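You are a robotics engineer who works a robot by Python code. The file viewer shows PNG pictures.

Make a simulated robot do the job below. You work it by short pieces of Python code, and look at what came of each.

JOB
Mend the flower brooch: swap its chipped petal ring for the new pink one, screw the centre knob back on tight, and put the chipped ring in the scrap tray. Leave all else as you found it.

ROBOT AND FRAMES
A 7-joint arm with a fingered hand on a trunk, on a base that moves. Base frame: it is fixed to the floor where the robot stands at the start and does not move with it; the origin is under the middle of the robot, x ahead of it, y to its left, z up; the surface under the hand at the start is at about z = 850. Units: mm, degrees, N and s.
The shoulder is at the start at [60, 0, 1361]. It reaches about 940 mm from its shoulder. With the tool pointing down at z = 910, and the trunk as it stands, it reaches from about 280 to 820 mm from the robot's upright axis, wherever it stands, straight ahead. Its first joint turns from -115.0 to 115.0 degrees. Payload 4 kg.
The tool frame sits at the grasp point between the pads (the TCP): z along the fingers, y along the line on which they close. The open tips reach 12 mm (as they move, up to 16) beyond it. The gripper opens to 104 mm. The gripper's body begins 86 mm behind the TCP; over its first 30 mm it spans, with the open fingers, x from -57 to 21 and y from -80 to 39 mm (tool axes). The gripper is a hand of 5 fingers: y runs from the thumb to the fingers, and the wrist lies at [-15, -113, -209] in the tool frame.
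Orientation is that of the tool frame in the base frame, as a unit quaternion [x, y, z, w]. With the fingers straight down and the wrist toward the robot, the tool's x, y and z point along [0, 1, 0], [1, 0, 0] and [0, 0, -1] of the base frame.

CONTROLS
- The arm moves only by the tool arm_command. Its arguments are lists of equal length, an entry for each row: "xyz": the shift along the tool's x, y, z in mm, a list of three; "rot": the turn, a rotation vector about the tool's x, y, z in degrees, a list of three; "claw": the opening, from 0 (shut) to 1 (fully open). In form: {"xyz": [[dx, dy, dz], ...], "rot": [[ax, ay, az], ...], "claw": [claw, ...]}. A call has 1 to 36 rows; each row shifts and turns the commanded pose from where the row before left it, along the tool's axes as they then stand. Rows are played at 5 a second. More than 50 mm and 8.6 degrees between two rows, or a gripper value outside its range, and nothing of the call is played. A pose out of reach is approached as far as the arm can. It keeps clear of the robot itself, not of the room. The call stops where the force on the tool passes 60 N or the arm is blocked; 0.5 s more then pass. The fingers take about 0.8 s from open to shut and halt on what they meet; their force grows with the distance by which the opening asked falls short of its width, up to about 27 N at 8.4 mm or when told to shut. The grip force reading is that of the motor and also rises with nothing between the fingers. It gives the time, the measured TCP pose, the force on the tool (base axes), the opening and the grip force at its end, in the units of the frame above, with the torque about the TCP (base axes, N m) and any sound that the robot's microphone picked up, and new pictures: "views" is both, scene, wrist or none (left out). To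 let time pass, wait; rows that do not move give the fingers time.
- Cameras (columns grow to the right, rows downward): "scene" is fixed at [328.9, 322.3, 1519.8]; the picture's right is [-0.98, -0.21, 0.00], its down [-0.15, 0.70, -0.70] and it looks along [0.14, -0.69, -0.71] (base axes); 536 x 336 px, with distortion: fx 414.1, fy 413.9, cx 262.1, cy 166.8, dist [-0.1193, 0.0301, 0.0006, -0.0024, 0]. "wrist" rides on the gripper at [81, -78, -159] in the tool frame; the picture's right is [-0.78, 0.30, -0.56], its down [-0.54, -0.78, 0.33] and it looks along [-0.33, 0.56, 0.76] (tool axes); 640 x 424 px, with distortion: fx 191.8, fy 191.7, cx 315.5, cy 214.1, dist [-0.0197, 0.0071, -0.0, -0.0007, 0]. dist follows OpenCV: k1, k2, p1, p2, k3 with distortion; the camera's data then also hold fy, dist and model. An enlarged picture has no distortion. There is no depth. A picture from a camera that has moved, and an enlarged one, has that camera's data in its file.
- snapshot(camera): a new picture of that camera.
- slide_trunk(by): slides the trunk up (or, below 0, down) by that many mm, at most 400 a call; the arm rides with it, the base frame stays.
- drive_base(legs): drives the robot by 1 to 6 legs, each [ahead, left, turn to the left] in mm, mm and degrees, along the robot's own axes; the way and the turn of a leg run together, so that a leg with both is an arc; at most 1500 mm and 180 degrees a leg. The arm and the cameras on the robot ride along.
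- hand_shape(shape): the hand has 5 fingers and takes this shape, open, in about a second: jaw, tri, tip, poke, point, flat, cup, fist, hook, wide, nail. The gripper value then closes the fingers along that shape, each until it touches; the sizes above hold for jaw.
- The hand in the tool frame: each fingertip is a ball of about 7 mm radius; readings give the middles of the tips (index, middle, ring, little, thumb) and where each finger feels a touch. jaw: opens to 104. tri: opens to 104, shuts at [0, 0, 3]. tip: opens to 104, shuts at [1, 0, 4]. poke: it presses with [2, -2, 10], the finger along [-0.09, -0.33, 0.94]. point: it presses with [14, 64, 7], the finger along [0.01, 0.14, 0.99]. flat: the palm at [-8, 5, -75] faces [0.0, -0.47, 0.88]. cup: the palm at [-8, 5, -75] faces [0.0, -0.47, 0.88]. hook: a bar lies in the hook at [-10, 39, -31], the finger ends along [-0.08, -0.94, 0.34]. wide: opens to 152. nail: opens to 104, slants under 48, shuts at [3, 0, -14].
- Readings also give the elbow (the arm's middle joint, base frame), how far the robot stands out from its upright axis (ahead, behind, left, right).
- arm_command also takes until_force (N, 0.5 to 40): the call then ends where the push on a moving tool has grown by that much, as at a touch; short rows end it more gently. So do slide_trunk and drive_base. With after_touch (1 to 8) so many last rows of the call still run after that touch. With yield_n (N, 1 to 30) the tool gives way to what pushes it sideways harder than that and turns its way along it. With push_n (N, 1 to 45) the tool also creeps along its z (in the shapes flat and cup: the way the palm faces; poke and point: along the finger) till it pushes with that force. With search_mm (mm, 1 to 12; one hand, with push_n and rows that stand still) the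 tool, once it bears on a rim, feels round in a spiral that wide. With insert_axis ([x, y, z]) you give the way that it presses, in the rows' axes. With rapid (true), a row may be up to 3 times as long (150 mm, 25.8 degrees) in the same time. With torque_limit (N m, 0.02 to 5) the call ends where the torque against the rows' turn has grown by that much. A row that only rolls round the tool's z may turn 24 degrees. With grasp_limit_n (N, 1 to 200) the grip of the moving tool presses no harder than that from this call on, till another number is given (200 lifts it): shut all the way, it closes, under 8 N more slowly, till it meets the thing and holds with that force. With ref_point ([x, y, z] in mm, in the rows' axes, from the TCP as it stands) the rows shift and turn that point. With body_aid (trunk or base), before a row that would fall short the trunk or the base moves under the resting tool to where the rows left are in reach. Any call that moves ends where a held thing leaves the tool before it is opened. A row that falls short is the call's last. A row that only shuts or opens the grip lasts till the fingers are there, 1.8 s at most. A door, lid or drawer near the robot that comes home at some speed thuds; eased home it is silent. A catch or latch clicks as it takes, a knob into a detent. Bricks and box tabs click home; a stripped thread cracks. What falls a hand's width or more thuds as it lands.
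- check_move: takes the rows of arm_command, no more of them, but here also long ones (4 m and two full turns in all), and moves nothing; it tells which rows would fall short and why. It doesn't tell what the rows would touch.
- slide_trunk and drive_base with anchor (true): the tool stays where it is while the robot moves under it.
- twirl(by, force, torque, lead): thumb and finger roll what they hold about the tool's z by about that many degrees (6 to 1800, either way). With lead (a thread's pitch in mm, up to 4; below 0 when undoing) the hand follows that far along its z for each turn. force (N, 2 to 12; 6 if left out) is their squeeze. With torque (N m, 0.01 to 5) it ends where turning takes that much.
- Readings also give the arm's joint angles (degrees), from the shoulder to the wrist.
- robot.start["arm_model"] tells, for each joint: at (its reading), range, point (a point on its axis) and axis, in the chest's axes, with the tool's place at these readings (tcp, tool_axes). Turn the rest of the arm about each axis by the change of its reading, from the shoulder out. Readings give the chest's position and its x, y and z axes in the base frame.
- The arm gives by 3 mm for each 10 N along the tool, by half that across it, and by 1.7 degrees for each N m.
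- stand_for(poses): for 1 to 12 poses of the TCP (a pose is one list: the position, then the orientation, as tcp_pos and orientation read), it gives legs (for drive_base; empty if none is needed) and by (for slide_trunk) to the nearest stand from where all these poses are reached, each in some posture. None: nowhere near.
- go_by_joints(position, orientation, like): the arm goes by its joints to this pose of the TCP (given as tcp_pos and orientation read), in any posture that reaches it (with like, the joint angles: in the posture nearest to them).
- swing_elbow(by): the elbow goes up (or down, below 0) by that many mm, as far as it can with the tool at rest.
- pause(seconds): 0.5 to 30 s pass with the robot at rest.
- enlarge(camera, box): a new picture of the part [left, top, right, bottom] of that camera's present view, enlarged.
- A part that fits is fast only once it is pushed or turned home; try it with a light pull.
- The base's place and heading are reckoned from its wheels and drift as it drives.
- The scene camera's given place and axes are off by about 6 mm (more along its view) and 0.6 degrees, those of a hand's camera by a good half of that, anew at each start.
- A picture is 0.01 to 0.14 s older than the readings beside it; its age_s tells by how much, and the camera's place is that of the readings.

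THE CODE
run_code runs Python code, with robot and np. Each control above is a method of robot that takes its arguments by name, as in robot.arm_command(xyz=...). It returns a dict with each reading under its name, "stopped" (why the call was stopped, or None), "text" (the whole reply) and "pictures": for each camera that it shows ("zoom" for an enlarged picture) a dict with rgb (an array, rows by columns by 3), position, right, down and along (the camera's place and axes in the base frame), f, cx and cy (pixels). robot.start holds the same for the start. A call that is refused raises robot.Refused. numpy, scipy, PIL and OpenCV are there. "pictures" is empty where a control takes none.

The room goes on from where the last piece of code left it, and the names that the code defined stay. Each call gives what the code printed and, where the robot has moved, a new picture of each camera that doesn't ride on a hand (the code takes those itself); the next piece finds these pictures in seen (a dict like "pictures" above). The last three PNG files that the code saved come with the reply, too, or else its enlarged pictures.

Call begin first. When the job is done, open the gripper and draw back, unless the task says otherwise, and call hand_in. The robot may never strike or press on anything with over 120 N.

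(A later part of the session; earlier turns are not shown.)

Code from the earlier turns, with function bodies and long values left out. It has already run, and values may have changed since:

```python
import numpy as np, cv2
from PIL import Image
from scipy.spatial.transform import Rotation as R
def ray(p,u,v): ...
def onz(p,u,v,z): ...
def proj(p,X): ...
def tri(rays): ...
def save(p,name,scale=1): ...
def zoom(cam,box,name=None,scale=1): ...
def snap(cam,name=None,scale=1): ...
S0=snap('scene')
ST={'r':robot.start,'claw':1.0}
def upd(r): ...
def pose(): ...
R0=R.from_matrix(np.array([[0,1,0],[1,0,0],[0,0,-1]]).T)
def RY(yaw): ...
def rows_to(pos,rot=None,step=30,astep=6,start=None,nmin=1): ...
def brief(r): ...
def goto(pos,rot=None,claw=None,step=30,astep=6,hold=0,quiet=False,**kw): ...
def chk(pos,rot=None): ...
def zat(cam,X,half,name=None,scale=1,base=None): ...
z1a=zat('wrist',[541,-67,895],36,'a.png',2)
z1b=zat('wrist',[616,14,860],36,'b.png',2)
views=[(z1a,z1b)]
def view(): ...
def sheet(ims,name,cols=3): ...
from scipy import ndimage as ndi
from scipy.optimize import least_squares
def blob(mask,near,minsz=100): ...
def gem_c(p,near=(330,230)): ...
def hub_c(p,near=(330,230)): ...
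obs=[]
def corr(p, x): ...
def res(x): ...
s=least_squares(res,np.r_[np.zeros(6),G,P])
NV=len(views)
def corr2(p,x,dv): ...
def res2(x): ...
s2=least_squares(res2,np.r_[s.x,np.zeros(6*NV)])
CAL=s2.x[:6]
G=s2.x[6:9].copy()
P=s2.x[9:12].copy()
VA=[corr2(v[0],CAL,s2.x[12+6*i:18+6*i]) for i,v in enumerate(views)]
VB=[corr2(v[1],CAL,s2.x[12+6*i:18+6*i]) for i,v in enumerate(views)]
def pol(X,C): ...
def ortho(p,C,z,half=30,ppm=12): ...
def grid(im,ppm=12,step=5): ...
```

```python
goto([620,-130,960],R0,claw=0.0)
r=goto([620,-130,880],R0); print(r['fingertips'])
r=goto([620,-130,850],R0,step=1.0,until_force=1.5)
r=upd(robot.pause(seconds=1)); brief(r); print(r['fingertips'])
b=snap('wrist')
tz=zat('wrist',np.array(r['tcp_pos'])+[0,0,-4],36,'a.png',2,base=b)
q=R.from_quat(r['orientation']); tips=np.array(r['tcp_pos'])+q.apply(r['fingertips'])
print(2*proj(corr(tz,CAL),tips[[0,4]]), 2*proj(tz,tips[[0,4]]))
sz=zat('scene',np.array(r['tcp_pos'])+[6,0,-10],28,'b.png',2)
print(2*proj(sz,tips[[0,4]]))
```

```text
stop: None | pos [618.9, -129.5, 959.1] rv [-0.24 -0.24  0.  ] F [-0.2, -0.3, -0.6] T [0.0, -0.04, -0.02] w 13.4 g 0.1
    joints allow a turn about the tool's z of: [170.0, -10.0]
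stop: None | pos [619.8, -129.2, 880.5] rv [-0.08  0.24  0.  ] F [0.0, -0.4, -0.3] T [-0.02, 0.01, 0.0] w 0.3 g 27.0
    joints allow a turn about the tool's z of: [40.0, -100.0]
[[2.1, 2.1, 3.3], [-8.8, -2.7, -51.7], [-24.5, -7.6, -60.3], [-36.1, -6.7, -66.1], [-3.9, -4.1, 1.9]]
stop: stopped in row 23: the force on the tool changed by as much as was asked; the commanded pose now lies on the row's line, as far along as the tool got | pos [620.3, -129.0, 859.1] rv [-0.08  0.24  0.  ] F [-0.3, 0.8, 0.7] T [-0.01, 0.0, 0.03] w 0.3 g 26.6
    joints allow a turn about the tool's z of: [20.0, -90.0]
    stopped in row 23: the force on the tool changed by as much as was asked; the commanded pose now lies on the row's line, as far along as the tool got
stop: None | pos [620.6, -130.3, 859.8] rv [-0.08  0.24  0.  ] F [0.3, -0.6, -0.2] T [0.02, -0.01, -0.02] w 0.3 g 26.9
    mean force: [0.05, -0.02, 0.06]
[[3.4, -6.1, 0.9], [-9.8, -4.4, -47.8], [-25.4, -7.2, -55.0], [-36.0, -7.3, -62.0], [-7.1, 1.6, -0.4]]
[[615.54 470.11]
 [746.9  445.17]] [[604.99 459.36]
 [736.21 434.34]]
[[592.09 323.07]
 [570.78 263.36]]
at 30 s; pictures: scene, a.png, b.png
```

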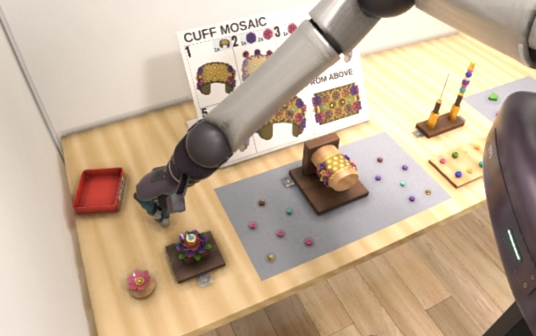

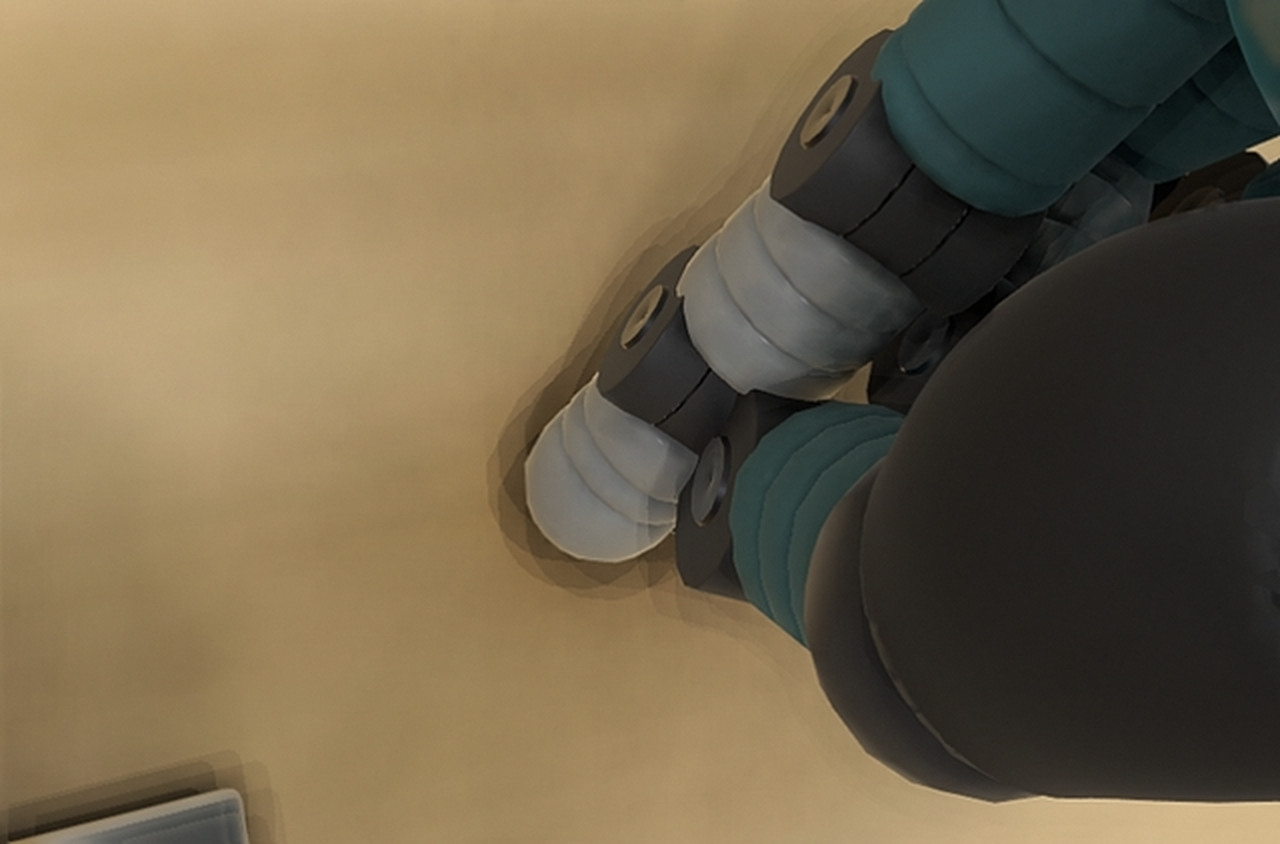

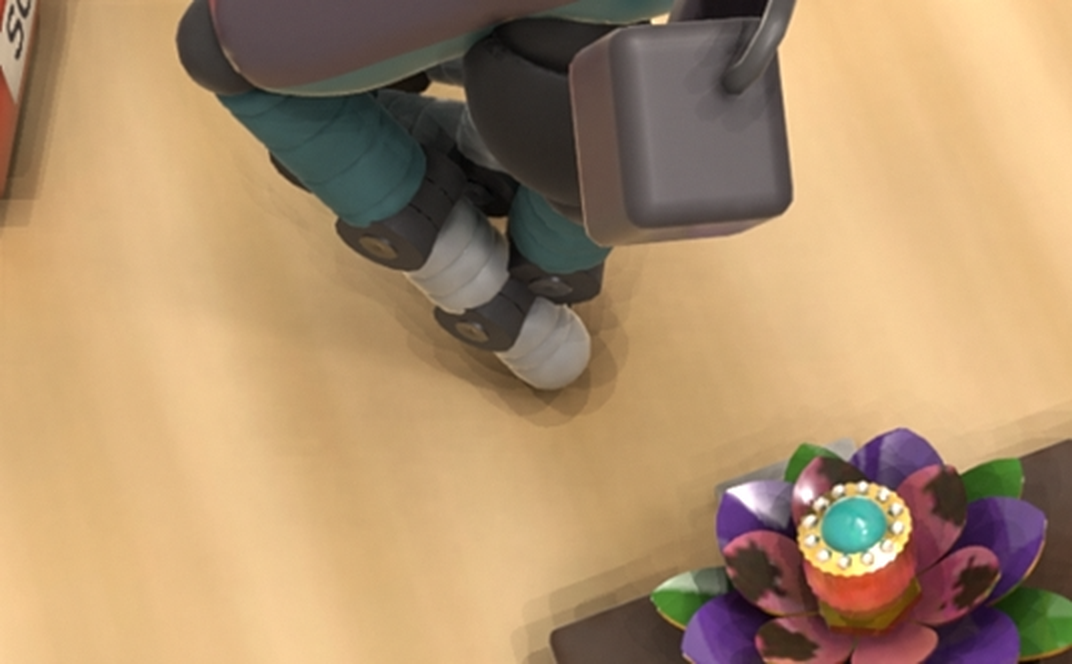

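```python
r=goto([620,-130,872],R0,claw=0.2,hold=3); print(r['fingertips'])
r=goto([620,-130,865],R0,hold=2); print(r['fingertips'])
r=goto([620,-130,852],R0,step=0.5,until_force=2.0); print(r['fingertips'])
r=upd(robot.pause(seconds=1)); brief(r); print(r['fingertips']); print(r['text'])
b=snap('wrist')
tz=zat('wrist',np.array(r['tcp_pos'])+[0,0,-4],36,'a.png',2,base=b)
q=R.from_quat(r['orientation']); tips=np.array(r['tcp_pos'])+q.apply(r['fingertips'])
print(2*proj(corr(tz,CAL),tips[[0,4]]), 2*proj(tz,tips[[0,4]]))
sz=zat('scene',np.array(r['tcp_pos'])+[6,0,-10],28,'b.png',2)
print(2*proj(sz,tips[[0,4]]))
```

```text
stop: None | pos [619.5, -130.2, 871.5] rv [ 0.08 -0.24  0.  ] F [-0.5, -0.4, 0.5] T [0.01, -0.02, 0.0] w 18.2 g 0.2
    mean force: [-0.21, 0.12, 0.16]
    joints allow a turn about the tool's z of: [30.0, -100.0]
[[-0.5, 17.1, 3.8], [-8.9, -4.0, -47.4], [-25.4, -7.2, -55.0], [-36.0, -7.3, -62.0], [-0.3, -18.4, 2.9]]
stop: None | pos [620.4, -129.6, 865.0] rv [ 0.08 -0.24  0.16] F [-0.1, 0.1, 0.2] T [0.0, 0.02, 0.01] w 18.9 g 0.0
    mean force: [0.46, 0.04, -0.52]
    joints allow a turn about the tool's z of: [30.0, -100.0]
[[-0.5, 17.1, 3.8], [-8.9, -4.0, -47.4], [-25.4, -7.2, -55.0], [-36.0, -7.3, -62.0], [-0.3, -18.4, 2.9]]
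stop: stopped in row 9: the force on the tool changed by as much as was asked; the commanded pose now lies on the row's line, as far along as the tool got | pos [620.6, -129.0, 861.9] rv [ 0.08 -0.24  0.  ] F [-0.1, 0.4, -0.1] T [0.02, 0.01, 0.01] w 22.4 g 0.3
    joints allow a turn about the tool's z of: [30.0, -90.0]
    stopped in row 9: the force on the tool changed by as much as was asked; the commanded pose now lies on the row's line, as far along as the tool got
[[0.9, 17.4, 4.4], [-8.9, -4.0, -47.4], [-25.4, -7.2, -55.0], [-36.0, -7.3, -62.0], [-0.3, -18.4, 2.9]]
stop: None | pos [620.7, -129.1, 862.1] rv [ 0.08 -0.24  0.  ] F [-0.1, 0.7, 0.2] T [-0.01, -0.03, 0.01] w 21.4 g 0.1
    mean force: [-0.24, 0.14, 0.48]
[[0.9, 17.4, 4.4], [-8.9, -4.0, -47.4], [-25.4, -7.2, -55.0], [-36.0, -7.3, -62.0], [-0.3, -18.4, 2.9]]
t: 37.2
tcp_pos: [620.7, -129.1, 862.1]
orientation: [0.707, 0.707, 0.002, 0.001]
contact_force: [-0.1, 0.7, 0.2]
mean force: [-0.24, 0.14, 0.48]
wrist_torque: [-0.01, -0.03, 0.01]
width: 21.4
grip_force: 0.1
shape: tip
fingertips: [[0.9, 17.4, 4.4], [-8.9, -4.0, -47.4], [-25.4, -7.2, -55.0], [-36.0, -7.3, -62.0], [-0.3, -18.4, 2.9]]
joint angles: [52.0, 100.6, 50.4, 76.0, 39.2, -22.7, -110.0]
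elbow: [270.8, -267.4, 1299.2]
trunk travel left (down, up): [-945.0, 45.0]
robot x, y, heading: [-0.3, 1.2, -0.0]
stands out: [664.0, 276.0, 276.0, 348.0]
chest position: [3.1, -1.6, 1366.1]
chest axes: [[1.0, 0.0, -0.0017], [0.0, 1.0, 0.0005], [0.0017, -0.0005, 1.0]]
[[700.08 258.7 ]
 [590.86 627.53]] [[689.   248.72]
 [580.75 616.65]]
[[471.51 300.96]
 [669.77 325.32]]
at 37 s; pictures: scene, a.png, b.png
```

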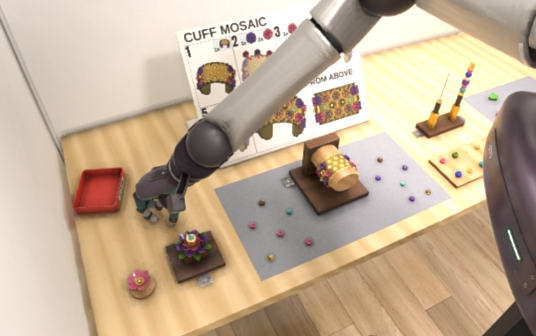

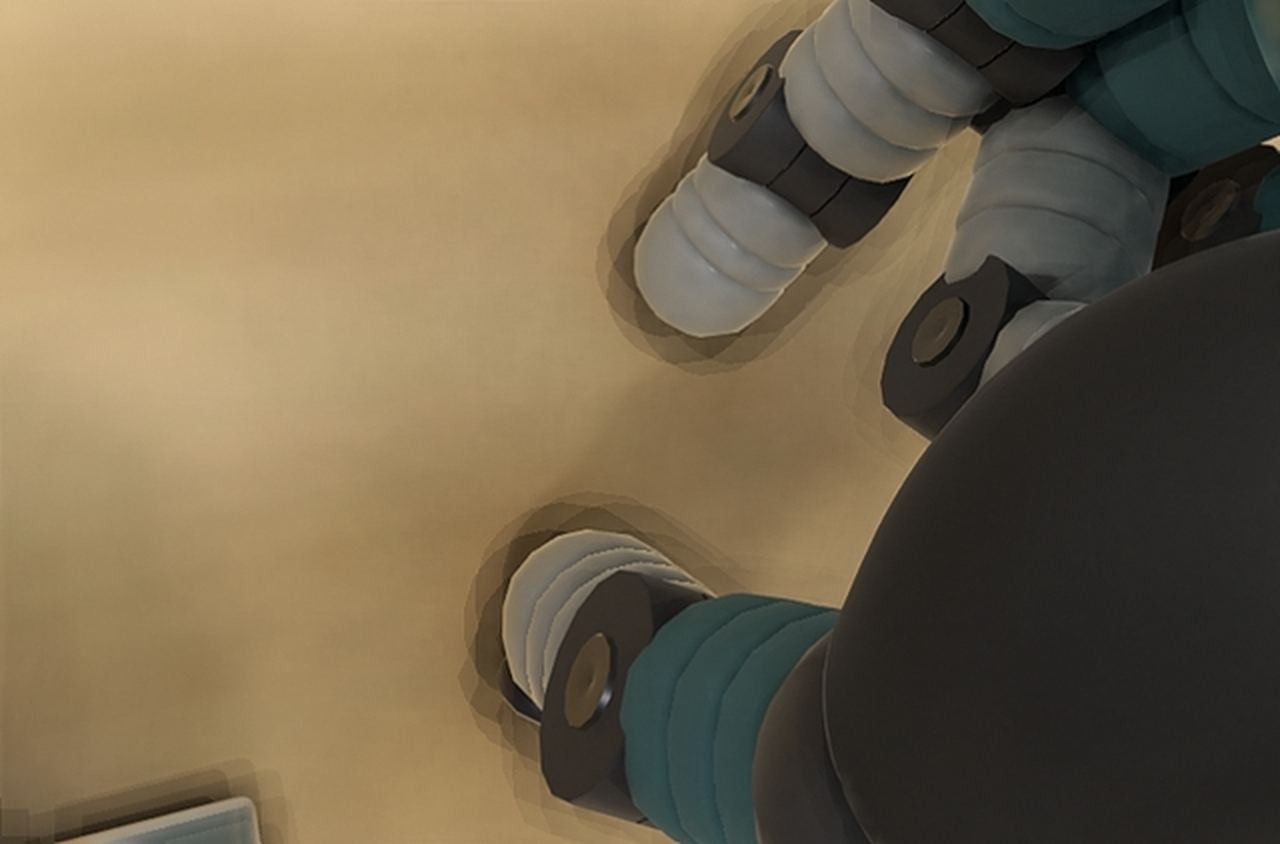

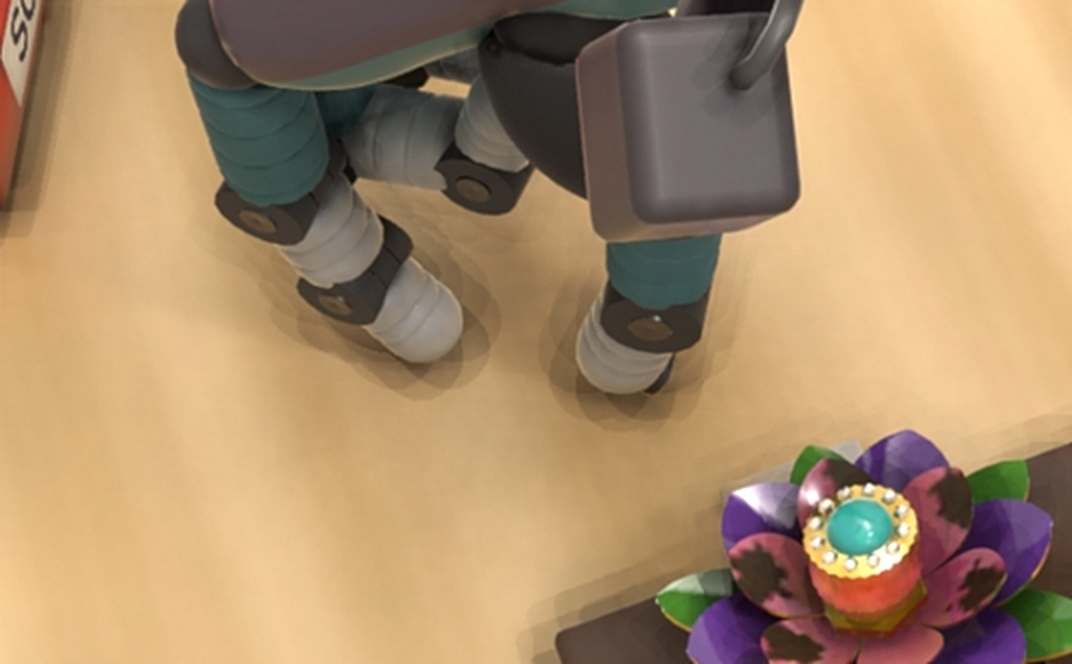

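```python
goto([620,-130,900],R0); goto([600,-120,960],R0)
def crop(p,X,half=130,sc=3):
    u,v=np.round(proj(p,X)[0]).astype(int)
    x0,y0=u-half,v-half
    im=cv2.warpAffine(p['rgb'],np.array([[sc,0,-x0*sc+(sc-1)/2],[0,sc,-y0*sc+(sc-1)/2]],float),(2*half*sc,2*half*sc),flags=cv2.INTER_CUBIC)
    o=dict(p); o['rgb']=im; o['f']=p['f']*sc; o['cx']=(p['cx']-x0)*sc+(sc-1)/2; o['cy']=(p['cy']-y0)*sc+(sc-1)/2
    return o
CA=[crop(VA[i],G-[0,0,10],130,3) for i in (1,3,5,6)]
sheet([c['rgb'] for c in CA],'a.png',2)
```

```text
stop: None | pos [619.1, -129.8, 900.3] rv [0.   0.49 0.  ] F [-0.3, 0.2, -0.5] T [0.01, -0.03, 0.0] w 21.4 g 0.0
    joints allow a turn about the tool's z of: [150.0, -110.0]
stop: None | pos [601.0, -120.7, 958.4] rv [ 0.   -0.32  0.  ] F [0.3, -0.6, -1.0] T [-0.01, 0.0, 0.0] w 21.4 g 0.0
    joints allow a turn about the tool's z of: [230.0, -160.0]
at 39 s; pictures: scene, a.png
```

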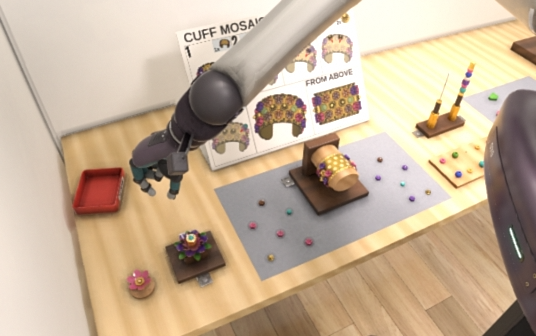

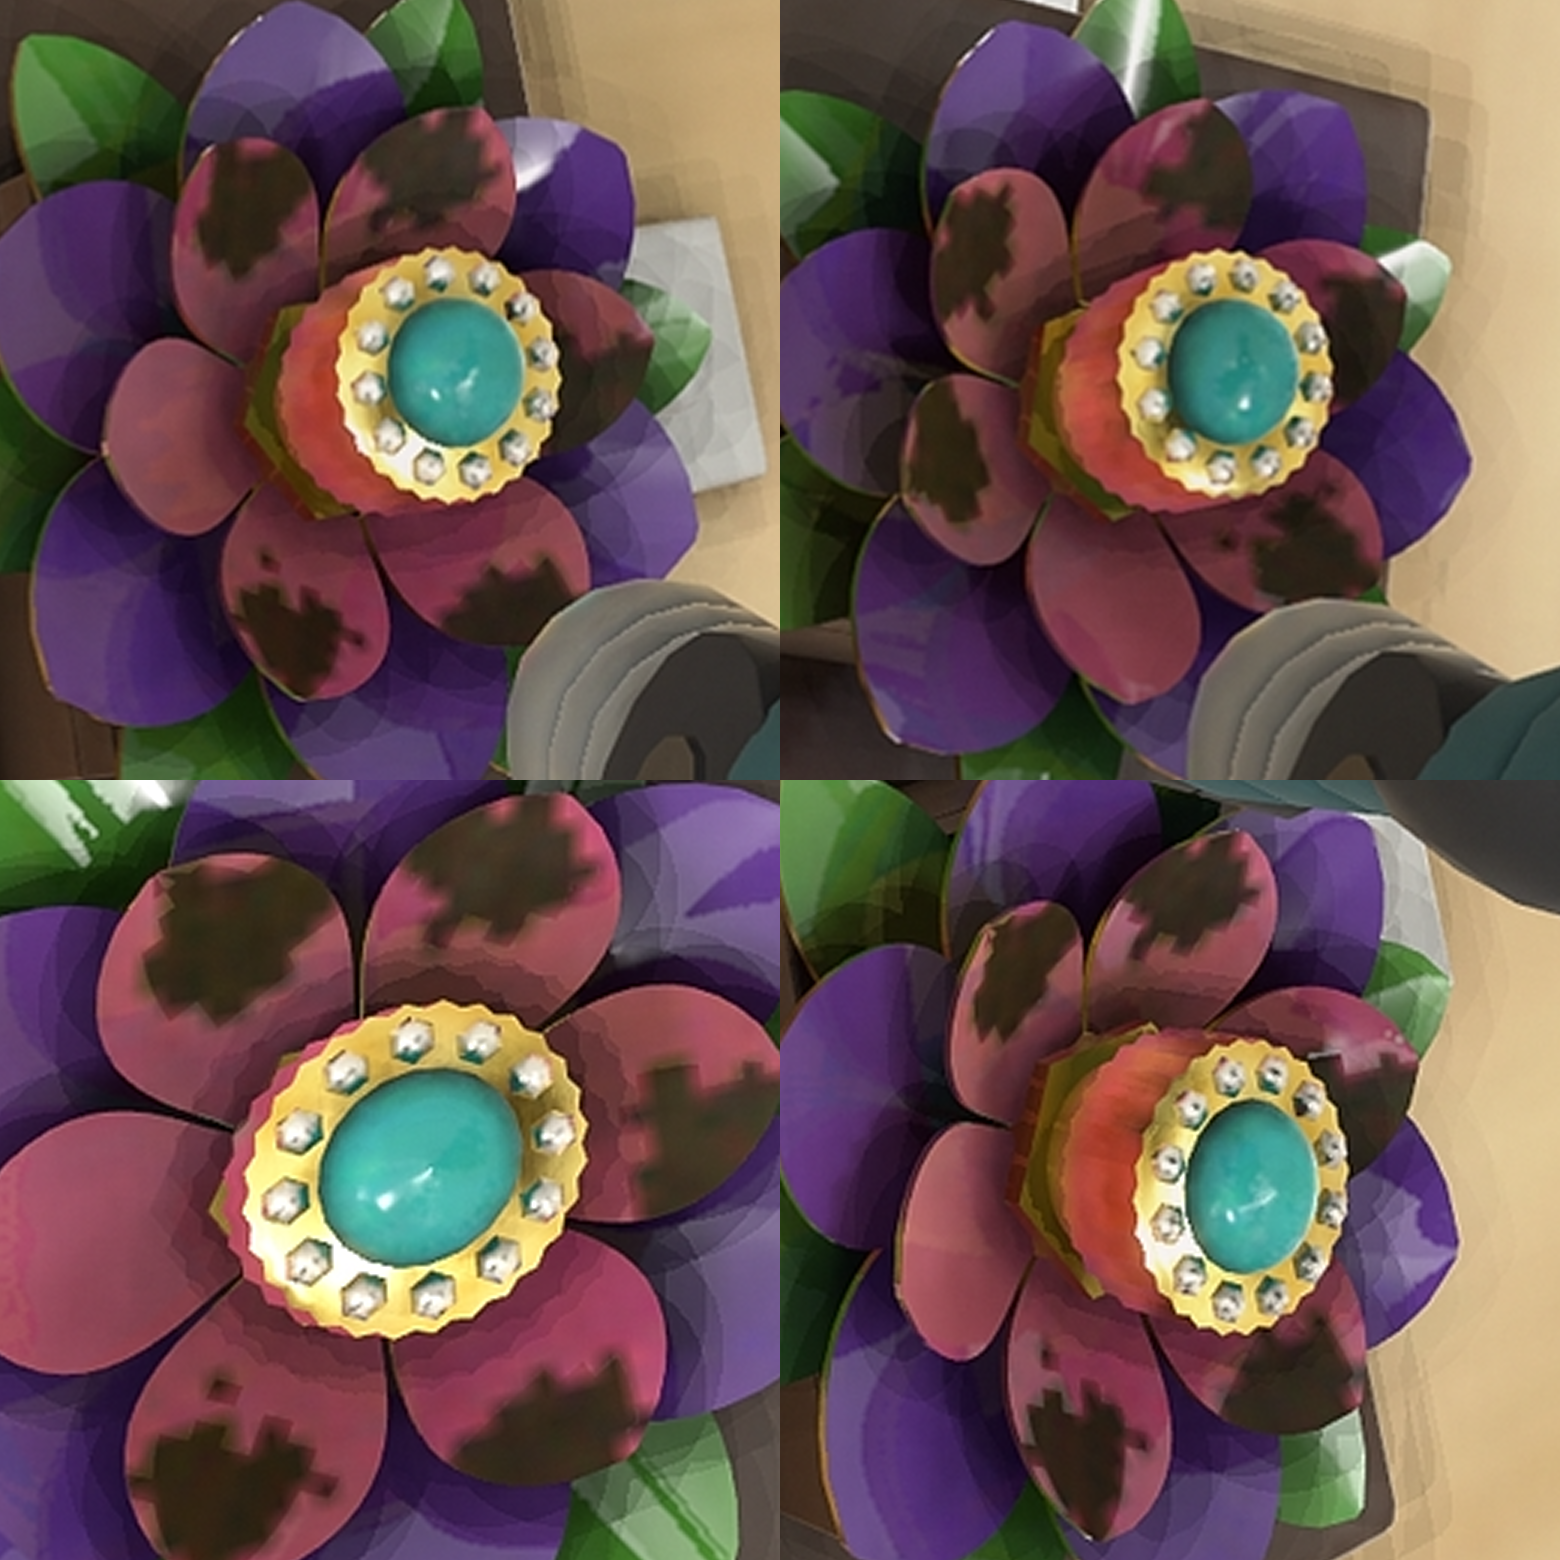

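```python
off=[(0,0),(780,0),(0,780),(780,780)]
def T(*pts):
    X,e=tri([ray(CA[i],u-off[i][0],v-off[i][1]) for i,u,v in pts]); return X,np.round(e,2)
for n,pts in dict(A=[(0,478,106),(3,1240,830),(1,955,187)],B=[(0,652,352),(3,1418,1055),(1,1205,98)],C=[(3,1362,1410),(2,645,1455),(1,1407,290)],
    D=[(0,305,700),(3,1097,1540)],E=[(0,103,452),(3,895,1290),(1,1130,703)],F=[(0,212,143),(3,990,928),(2,160,865),(1,905,490)],
    top=[(0,451,374),(3,1245,1189),(2,414,1168),(1,1225,372)],hubE=[(0,247,425),(3,1023,1200),(2,210,1215),(1,1115,519)],hubF=[(0,281,308),(3,1048,1065),(1,1030,445)],
    pur=[(0,623,148),(1,995,25)],pur2=[(0,695,540),(3,1458,1245),(1,1335,105)],pur3=[(0,50,690),(3,840,1535)]).items():
    X,e=T(*pts); print(n,X,pol(X,G),e)
```

```text
A [555.43 -65.94 901.8 ] [ 21.41   6.1  901.8 ] [0.07 0.15 0.18]
B [546.78 -86.41 900.16] [ 22.16 -55.23 900.16] [0.34 0.54 0.27]
C [525.75 -88.17 901.61] [  21.65 -112.8   901.61] [0.15 0.37 0.33]
D [513.4  -71.16 901.08] [  20.95 -171.91  901.08] [0.15 0.15]
E [521.72 -51.37 901.16] [ 20.93 126.41 901.16] [0.07 0.19 0.13]
F [543.27 -49.01 902.08] [ 21.26  64.58 902.08] [0.09 0.29 0.23 0.27]
top [534.23 -68.21 910.62] [  0.09   1.86 910.62] [0.16 0.19 0.21 0.24]
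hubE [529.37 -61.62 895.5 ] [  8.14 125.89 895.5 ] [0.09 0.24 0.17 0.03]
hubF [537.61 -60.45 895.48] [  8.51  65.89 895.48] [0.07 0.15 0.1 ]
pur [560.84 -79.8  895.95] [ 29.11 -23.46 895.95] [0.37 0.37]
pur2 [537.64 -97.55 894.89] [ 29.55 -83.2  894.89] [0.16 0.27 0.24]
pur3 [508.59 -57.23 893.51] [ 27.81 156.74 893.51] [0.07 0.07]
at 39 s; pictures: none, as the robot has not moved
```

```python
K=np.array([534.2,-68.2])
def RY(yaw): return R.from_euler('z',yaw,degrees=True)*R0
def wz(X,half=36,name=None,scale=2):
    p=corr(zat('wrist',X,half),CAL)
    if name: save(p,name,scale)
    return p
SOFF=np.array([7.0,1.2,-5.5])
def sz_(X,half=28,name=None,scale=2):
    p=zat('scene',np.array(X)+SOFF,half,base=S0)
    if name: save(p,name,scale)
    return p
def tipsw(r=None):
    r=r or ST['r']; q=R.from_quat(r['orientation']); return (np.array(r['tcp_pos'])+q.apply(r['fingertips']))[[0,4]]
chk([K[0],K[1],960],RY(36))
goto([K[0],K[1],960],RY(36),claw=0.26)
r=goto([K[0],K[1],928],RY(36),step=10,hold=2); print(r['fingertips'],r['joint angles']); print(tipsw())
p=wz([K[0],K[1],912],name='a.png'); u,v,m=gem_c(p,proj(p,G)[0]); print(onz(p,u,v,G[2]))
sz_([K[0],K[1],912],name='b.png');
```

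```text
every row is in reach
fingertips at the last pose, as now bent (base frame): [[548.0, -56.0, 957.0], [536.0, -77.0, 1008.0], [543.0, -92.0, 1016.0], [548.0, -101.0, 1023.0], [519.0, -78.0, 958.0]]
stop: None | pos [533.5, -67.9, 962.2] rv [-0.16 -0.16 35.64] F [-0.3, 0.1, -0.6] T [0.03, -0.01, -0.01] w 25.7 g 0.2
    joints allow a turn about the tool's z of: [80.0, -160.0]
stop: None | pos [533.7, -69.1, 927.3] rv [-0.08  0.25 36.1 ] F [-0.2, -0.3, 0.0] T [-0.02, 0.0, -0.01] w 25.7 g 0.2
    mean force: [-0.09, 0.05, -0.25]
    joints allow a turn about the tool's z of: [60.0, -160.0]
[[0.8, 21.7, 4.1], [-8.9, -4.0, -47.4], [-25.4, -7.2, -55.0], [-36.0, -7.3, -62.0], [0.3, -20.8, 2.8]] [50.5, 81.6, 36.6, 94.2, 41.6, 0.6, -123.9]
[[550.75 -55.68 923.1 ]
 [516.71 -81.12 924.59]]
[534.27 -67.03 911.72]
at 42 s; pictures: scene, a.png, b.png
```

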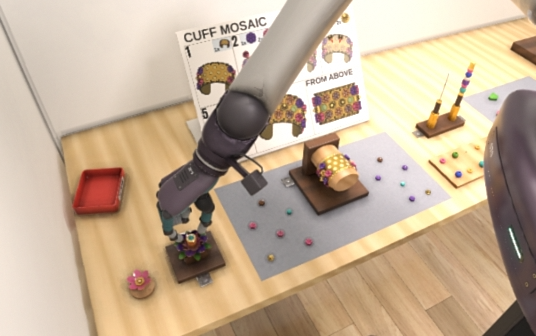

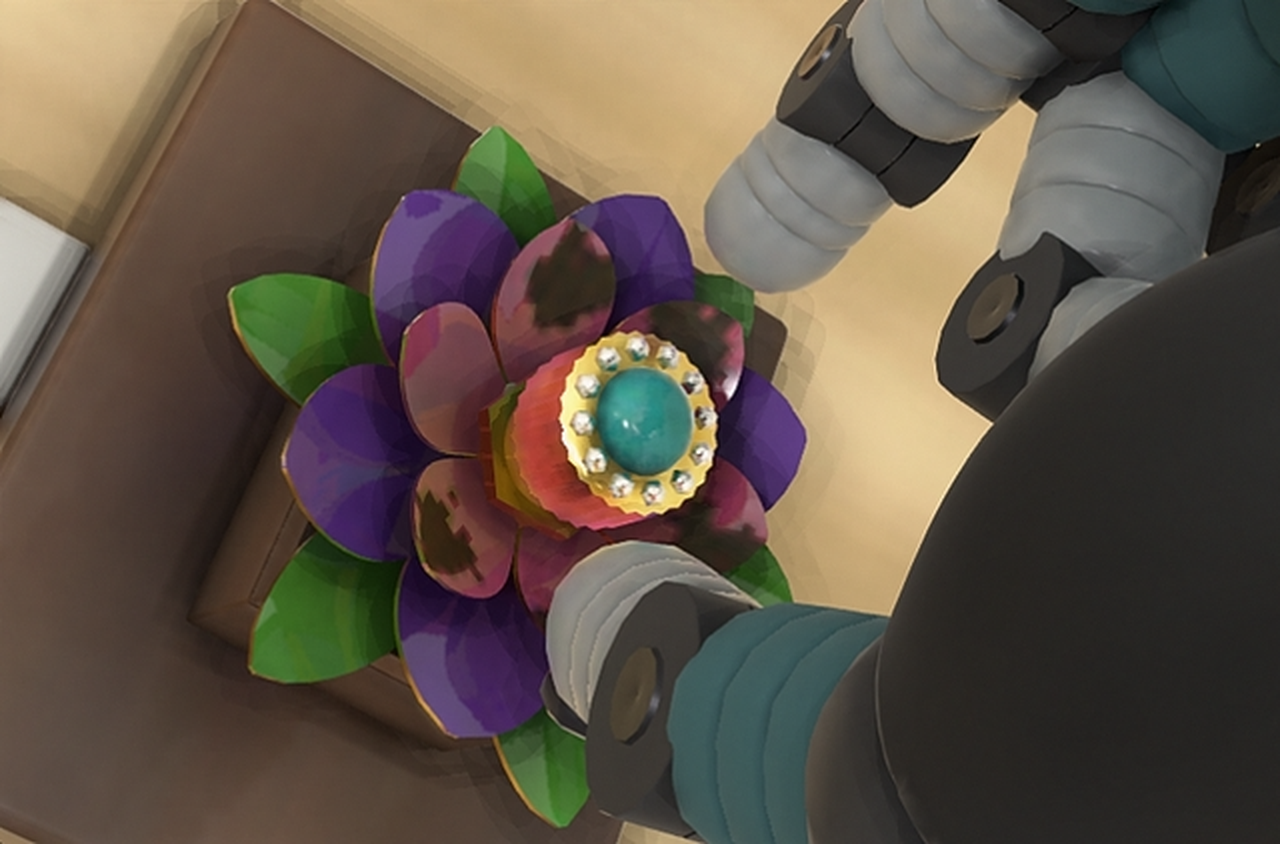

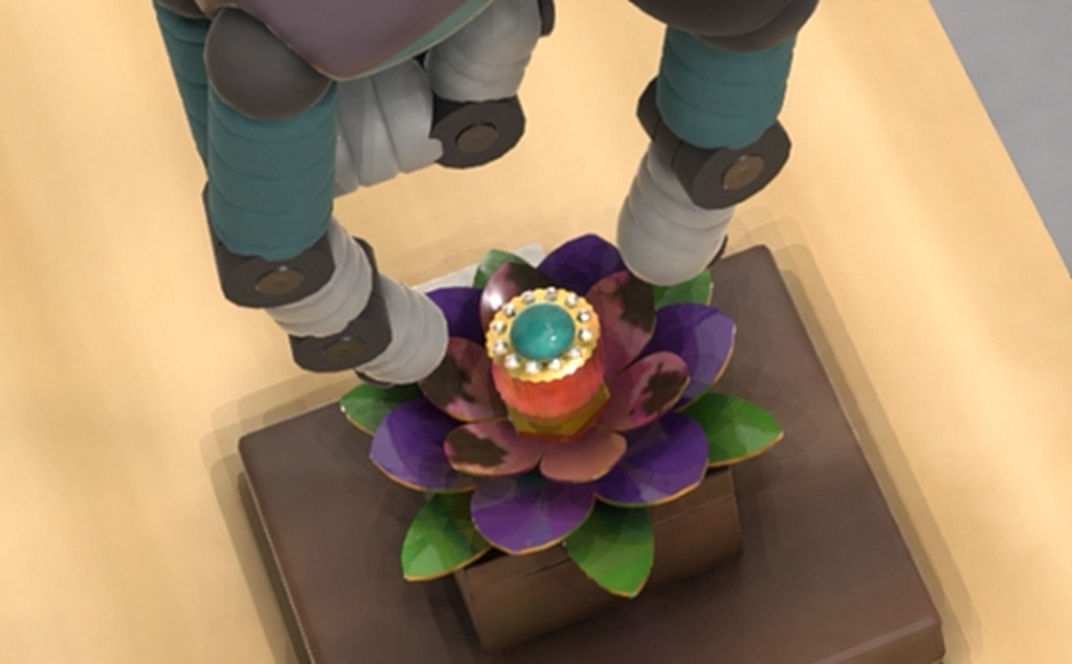

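```python
def rel(d,yaw=0,claw=None,step=10,astep=6,hold=0,quiet=False,drot=None,**kw):
    p,q=pose()
    D=R.from_euler('z',yaw,degrees=True) if drot is None else drot
    return goto(p+np.array(d,float),D*q,claw=claw,step=step,astep=astep,hold=hold,quiet=quiet,**kw)
rel([0.5,1.4,-6],hold=1)
r=rel([0,0,-10.3],step=1.0,until_force=2.0)
r=upd(robot.pause(seconds=0.6)); brief(r); print(r['fingertips']); print(tipsw())
p=wz([K[0],K[1],908],name='a.png'); u,v,m=gem_c(p,proj(p,G)[0]); print(onz(p,u,v,G[2]))
sz_([K[0],K[1],908],name='b.png');
```

```text
stop: None | pos [535.2, -66.4, 921.4] rv [ 0.08  0.25 36.1 ] F [-0.6, -0.3, 0.2] T [-0.02, -0.04, -0.03] w 25.7 g 0.1
    joints allow a turn about the tool's z of: [60.0, -150.0]
stop: None | pos [534.1, -65.4, 911.7] rv [ 0.08  0.25 36.1 ] F [-0.6, 0.4, -0.3] T [-0.01, 0.0, 0.0] w 25.7 g 0.0
    joints allow a turn about the tool's z of: [50.0, -150.0]
stop: None | pos [534.1, -65.4, 911.7] rv [ 0.08  0.25 36.1 ] F [0.0, 0.6, -0.8] T [0.04, 0.01, -0.01] w 25.7 g 0.0
    mean force: [-0.26, -0.22, 0.25]
[[0.8, 21.7, 4.1], [-8.9, -4.0, -47.4], [-25.4, -7.2, -55.0], [-36.0, -7.3, -62.0], [0.3, -20.8, 2.8]]
[[551.14 -51.97 907.52]
 [517.1  -77.41 908.98]]
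[535.95 -67.45 911.72]
at 46 s; pictures: scene, a.png, b.png
```

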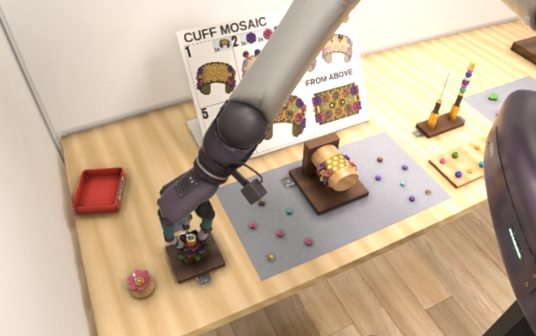

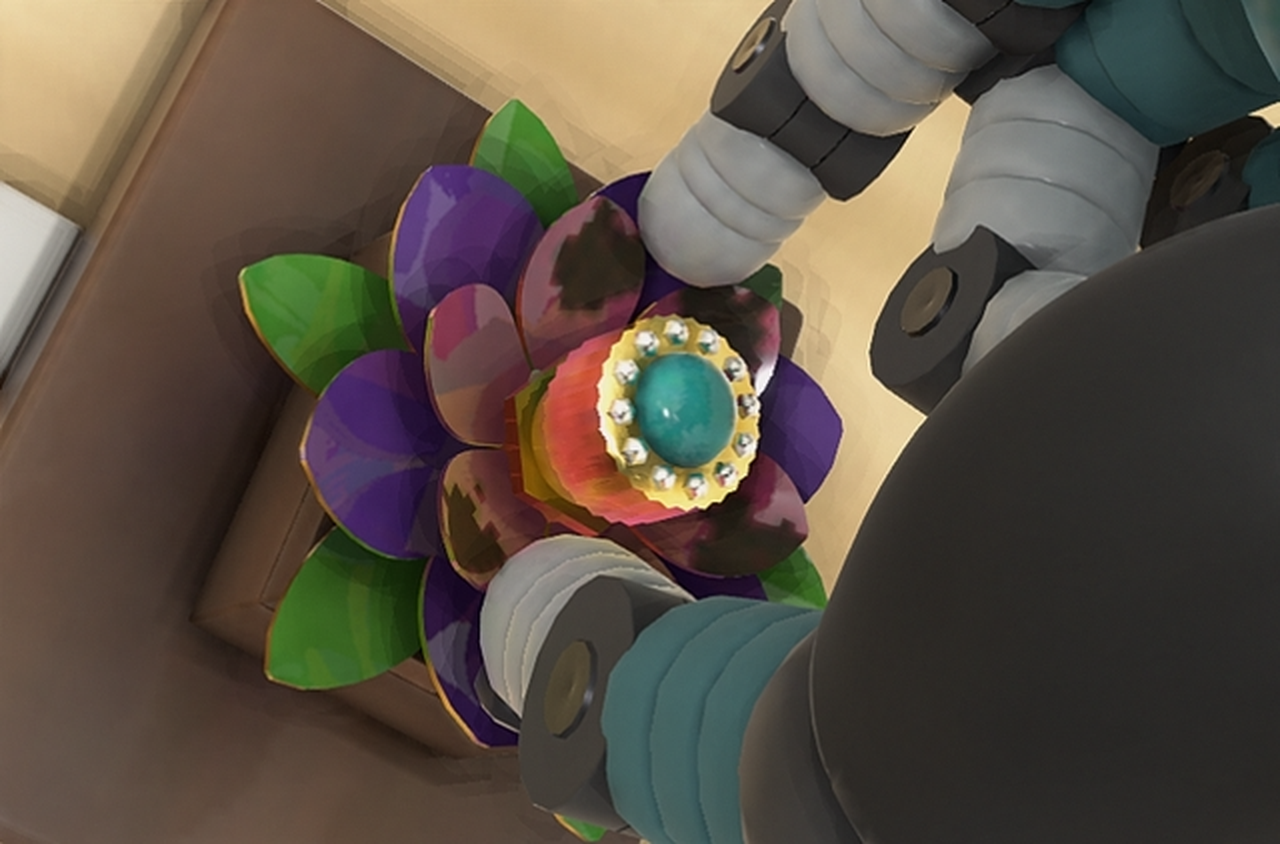

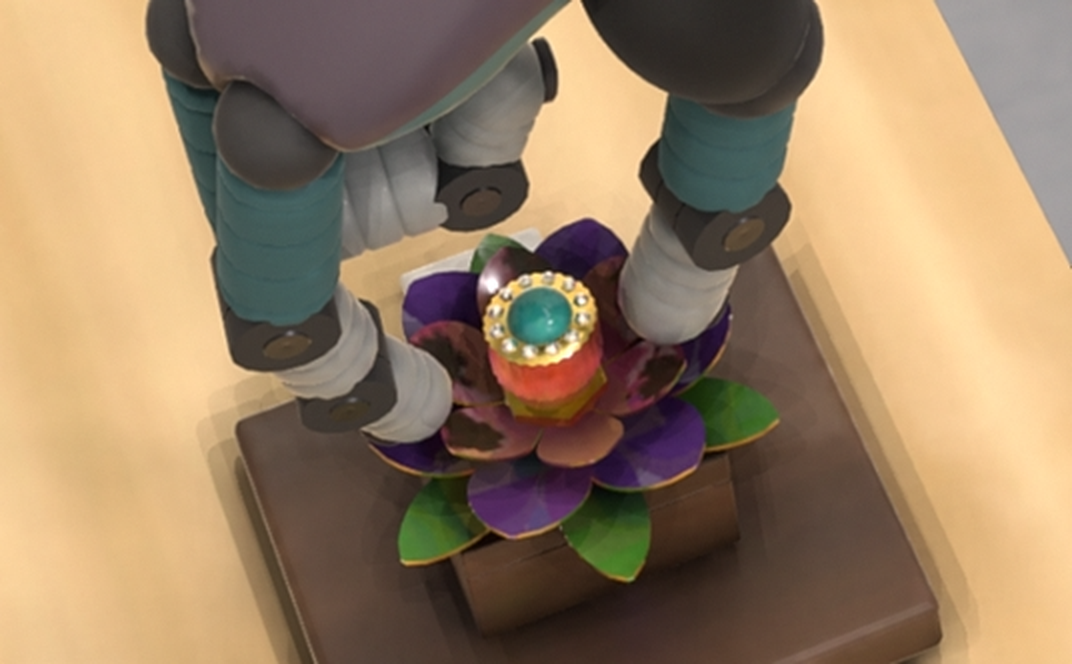

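```python
def gem_off(zg=None,name=None):
    zg=G[2] if zg is None else zg
    p=wz([K[0],K[1],zg-3],name=name); u,v,m=gem_c(p,proj(p,[K[0],K[1],zg])[0]); X=onz(p,u,v,zg)
    t=tipsw().mean(0); print('gem',X,'tips mid',t,'gem-tips',X-t); return X-t
rel([1.6,-2.5,0],hold=2)
d=gem_off()
```

```text
stop: None | pos [536.5, -68.1, 912.3] rv [ 0.08  0.25 36.1 ] F [-1.5, 0.4, 1.4] T [0.0, 0.0, -0.02] w 30.1 g 0.3
    mean force: [-0.64, 0.64, 0.63]
    touch: [-, -, -, -, [-3.5, -19.6, 7.8]]
    joints allow a turn about the tool's z of: [50.0, -150.0]
gem [537.18 -67.82 911.72] tips mid [536.05 -68.6  909.3 ] gem-tips [1.13 0.79 2.42]
at 47 s; pictures: scene, 091_zoom.png
```

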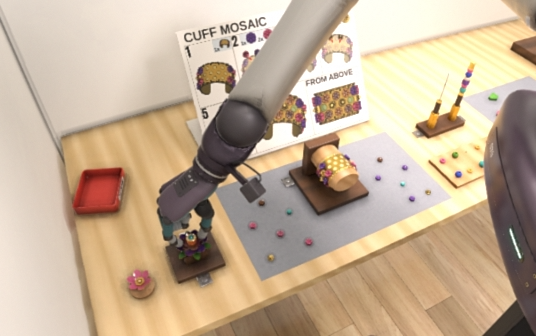

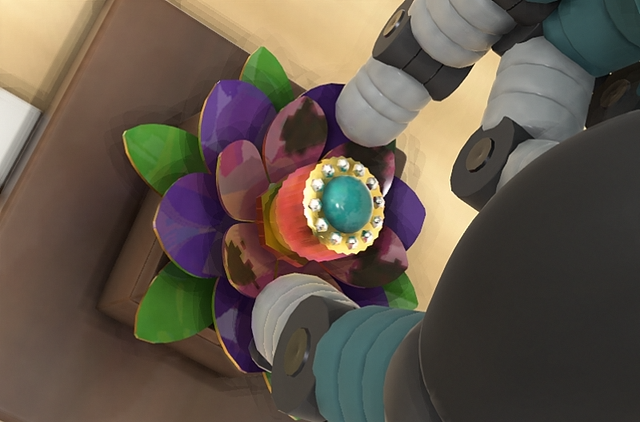

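```python
r=rel([0,0,3],hold=3); print(r['fingertips'])
p=wz([K[0],K[1],910],name='a.png'); u,v,m=gem_c(p,proj(p,G)[0]); print(u,v,onz(p,u,v,G[2]),onz(p,u,v,G[2]+3), tipsw(), tipsw().mean(0))
ps=sz_([K[0],K[1],910],name='b.png'); print(gem_c(ps,(270,160))[:2])
print(2*proj(p,tipsw()))
```

```text
stop: None | pos [537.3, -67.7, 914.1] rv [ 0.08  0.25 36.1 ] F [-0.7, 0.1, 0.3] T [0.02, 0.01, 0.0] w 26.4 g 0.0
    mean force: [0.06, -0.15, 0.01]
    joints allow a turn about the tool's z of: [50.0, -150.0]
[[-0.3, 20.7, 4.7], [-8.9, -4.0, -47.4], [-24.3, -6.4, -55.7], [-37.5, -7.4, -62.3], [-0.2, -21.8, 3.5]]
333.64743276283616 204.7760391198044 [535.66 -67.14 911.72] [533.65 -66.79 914.72] [[554.18 -55.75 909.32]
 [519.79 -80.71 910.68]] [536.98 -68.23 910.  ]
(np.float64(270.1546875), np.float64(162.2796875))
[[741.79 216.1 ]
 [595.37 646.57]]
at 48 s; pictures: scene, a.png, b.png
```

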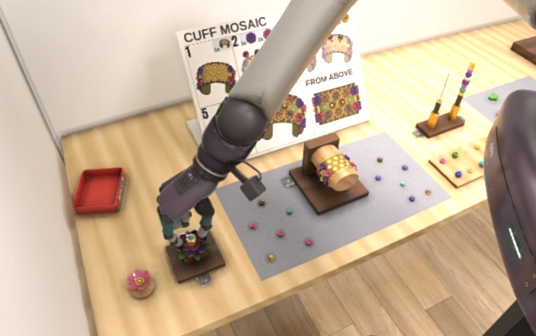

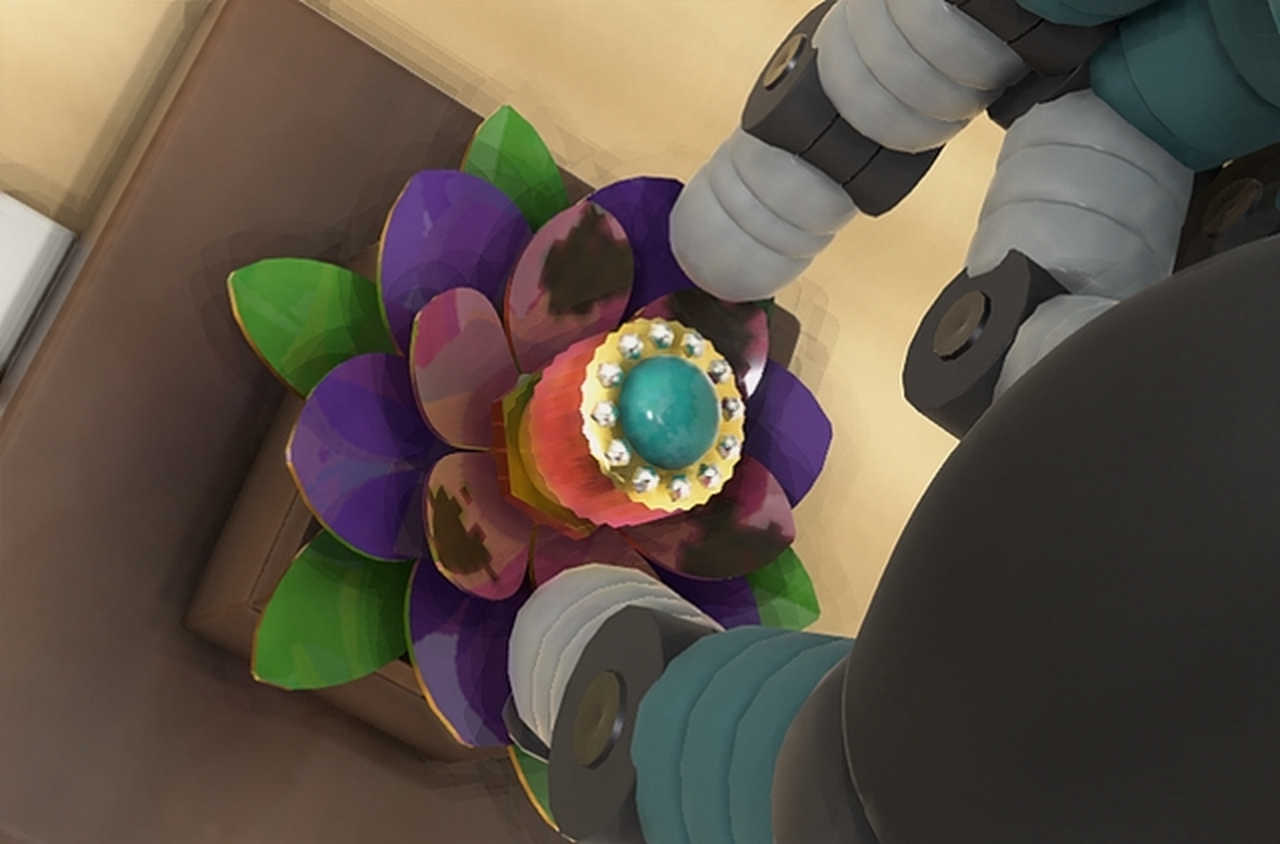

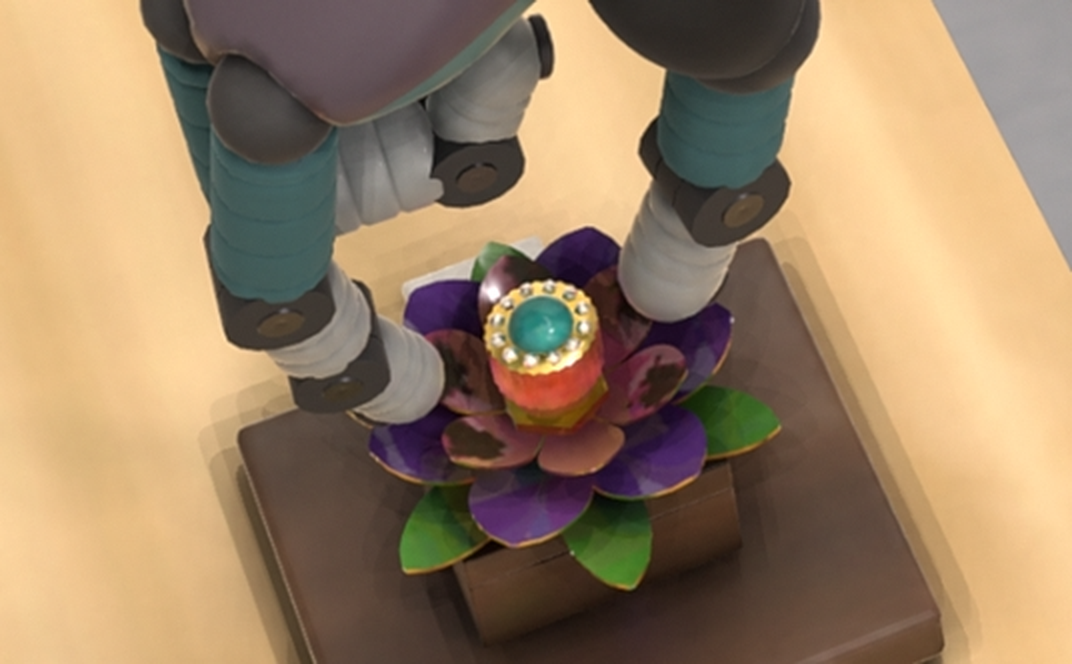

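```python
def rel3(p,ps,wt,st,wg,sg):
    # wt, st: pixel centres of the index and thumb balls; wg, sg: of the thing (all at 2x)
    t=tipsw()
    dw=(np.array(wt)/2-proj(p,t)).mean(0)
    ps2=dict(ps); ps2['position']=ps['position']-SOFF
    ds=(np.array(st)/2-proj(ps2,t)).mean(0)
    X,e=tri([ray(p,*(np.array(wg)/2-dw)),ray(ps2,*(np.array(sg)/2-ds))])
    print('dw',dw,'ds',ds,'X',X,e,'X-mid',X-t.mean(0)); return X
rel3(p,ps,[(745,228),(597,652)],[(396,374),(667,272)],(667.3,409.6),(540.3,324.6))
```

```text
dw [1.21 4.33] ds [ 4.29 -1.11] X [534.67 -66.16 913.22] [0.14164073324511844, 0.14164073324504428] X-mid [-2.31  2.07  3.22]
at 48 s; pictures: none, as the robot has not moved
```

```python
r=rel([-2.2,1.9,-0.3],hold=2)
r=rel([0,0,0],claw=0.0,hold=6,grasp_limit_n=4); print(r['fingertips'])
p=wz([K[0],K[1],910],name='a.png'); u,v,m=gem_c(p,proj(p,G)[0]); print(u*2,v*2)
ps=sz_([K[0],K[1],910],name='b.png'); print(np.array(gem_c(ps,(270,160))[:2])*2)
print(2*proj(p,tipsw()))
```

```text
stop: None | pos [535.3, -67.2, 914.3] rv [-0.08  0.25 36.1 ] F [0.4, 0.5, 0.2] T [0.01, 0.01, 0.02] w 26.4 g 0.0
    mean force: [0.38, -0.24, 0.07]
    joints allow a turn about the tool's z of: [50.0, -150.0]
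stop: None | pos [535.5, -66.9, 914.0] rv [ 0.08  0.08 36.1 ] F [0.3, 1.9, -0.9] T [0.02, 0.01, 0.04] w 16.3 g 4.1
    mean force: [0.48, 0.74, -0.2]
    touch: [[-3.4, 15.4, 10.3], -, -, -, [-5.3, -19.9, 8.6]]
    joints allow a turn about the tool's z of: [50.0, -150.0]
[[1.2, 13.6, 4.3], [-8.5, -3.2, -54.7], [-24.8, -6.5, -61.9], [-36.1, -7.0, -66.2], [-0.4, -17.6, 3.2]]
668.1816443594646 429.57839388145317
[546.87 323.29]
[[690.12 272.43]
 [596.34 601.51]]
at 51 s; pictures: scene, a.png, b.png
```

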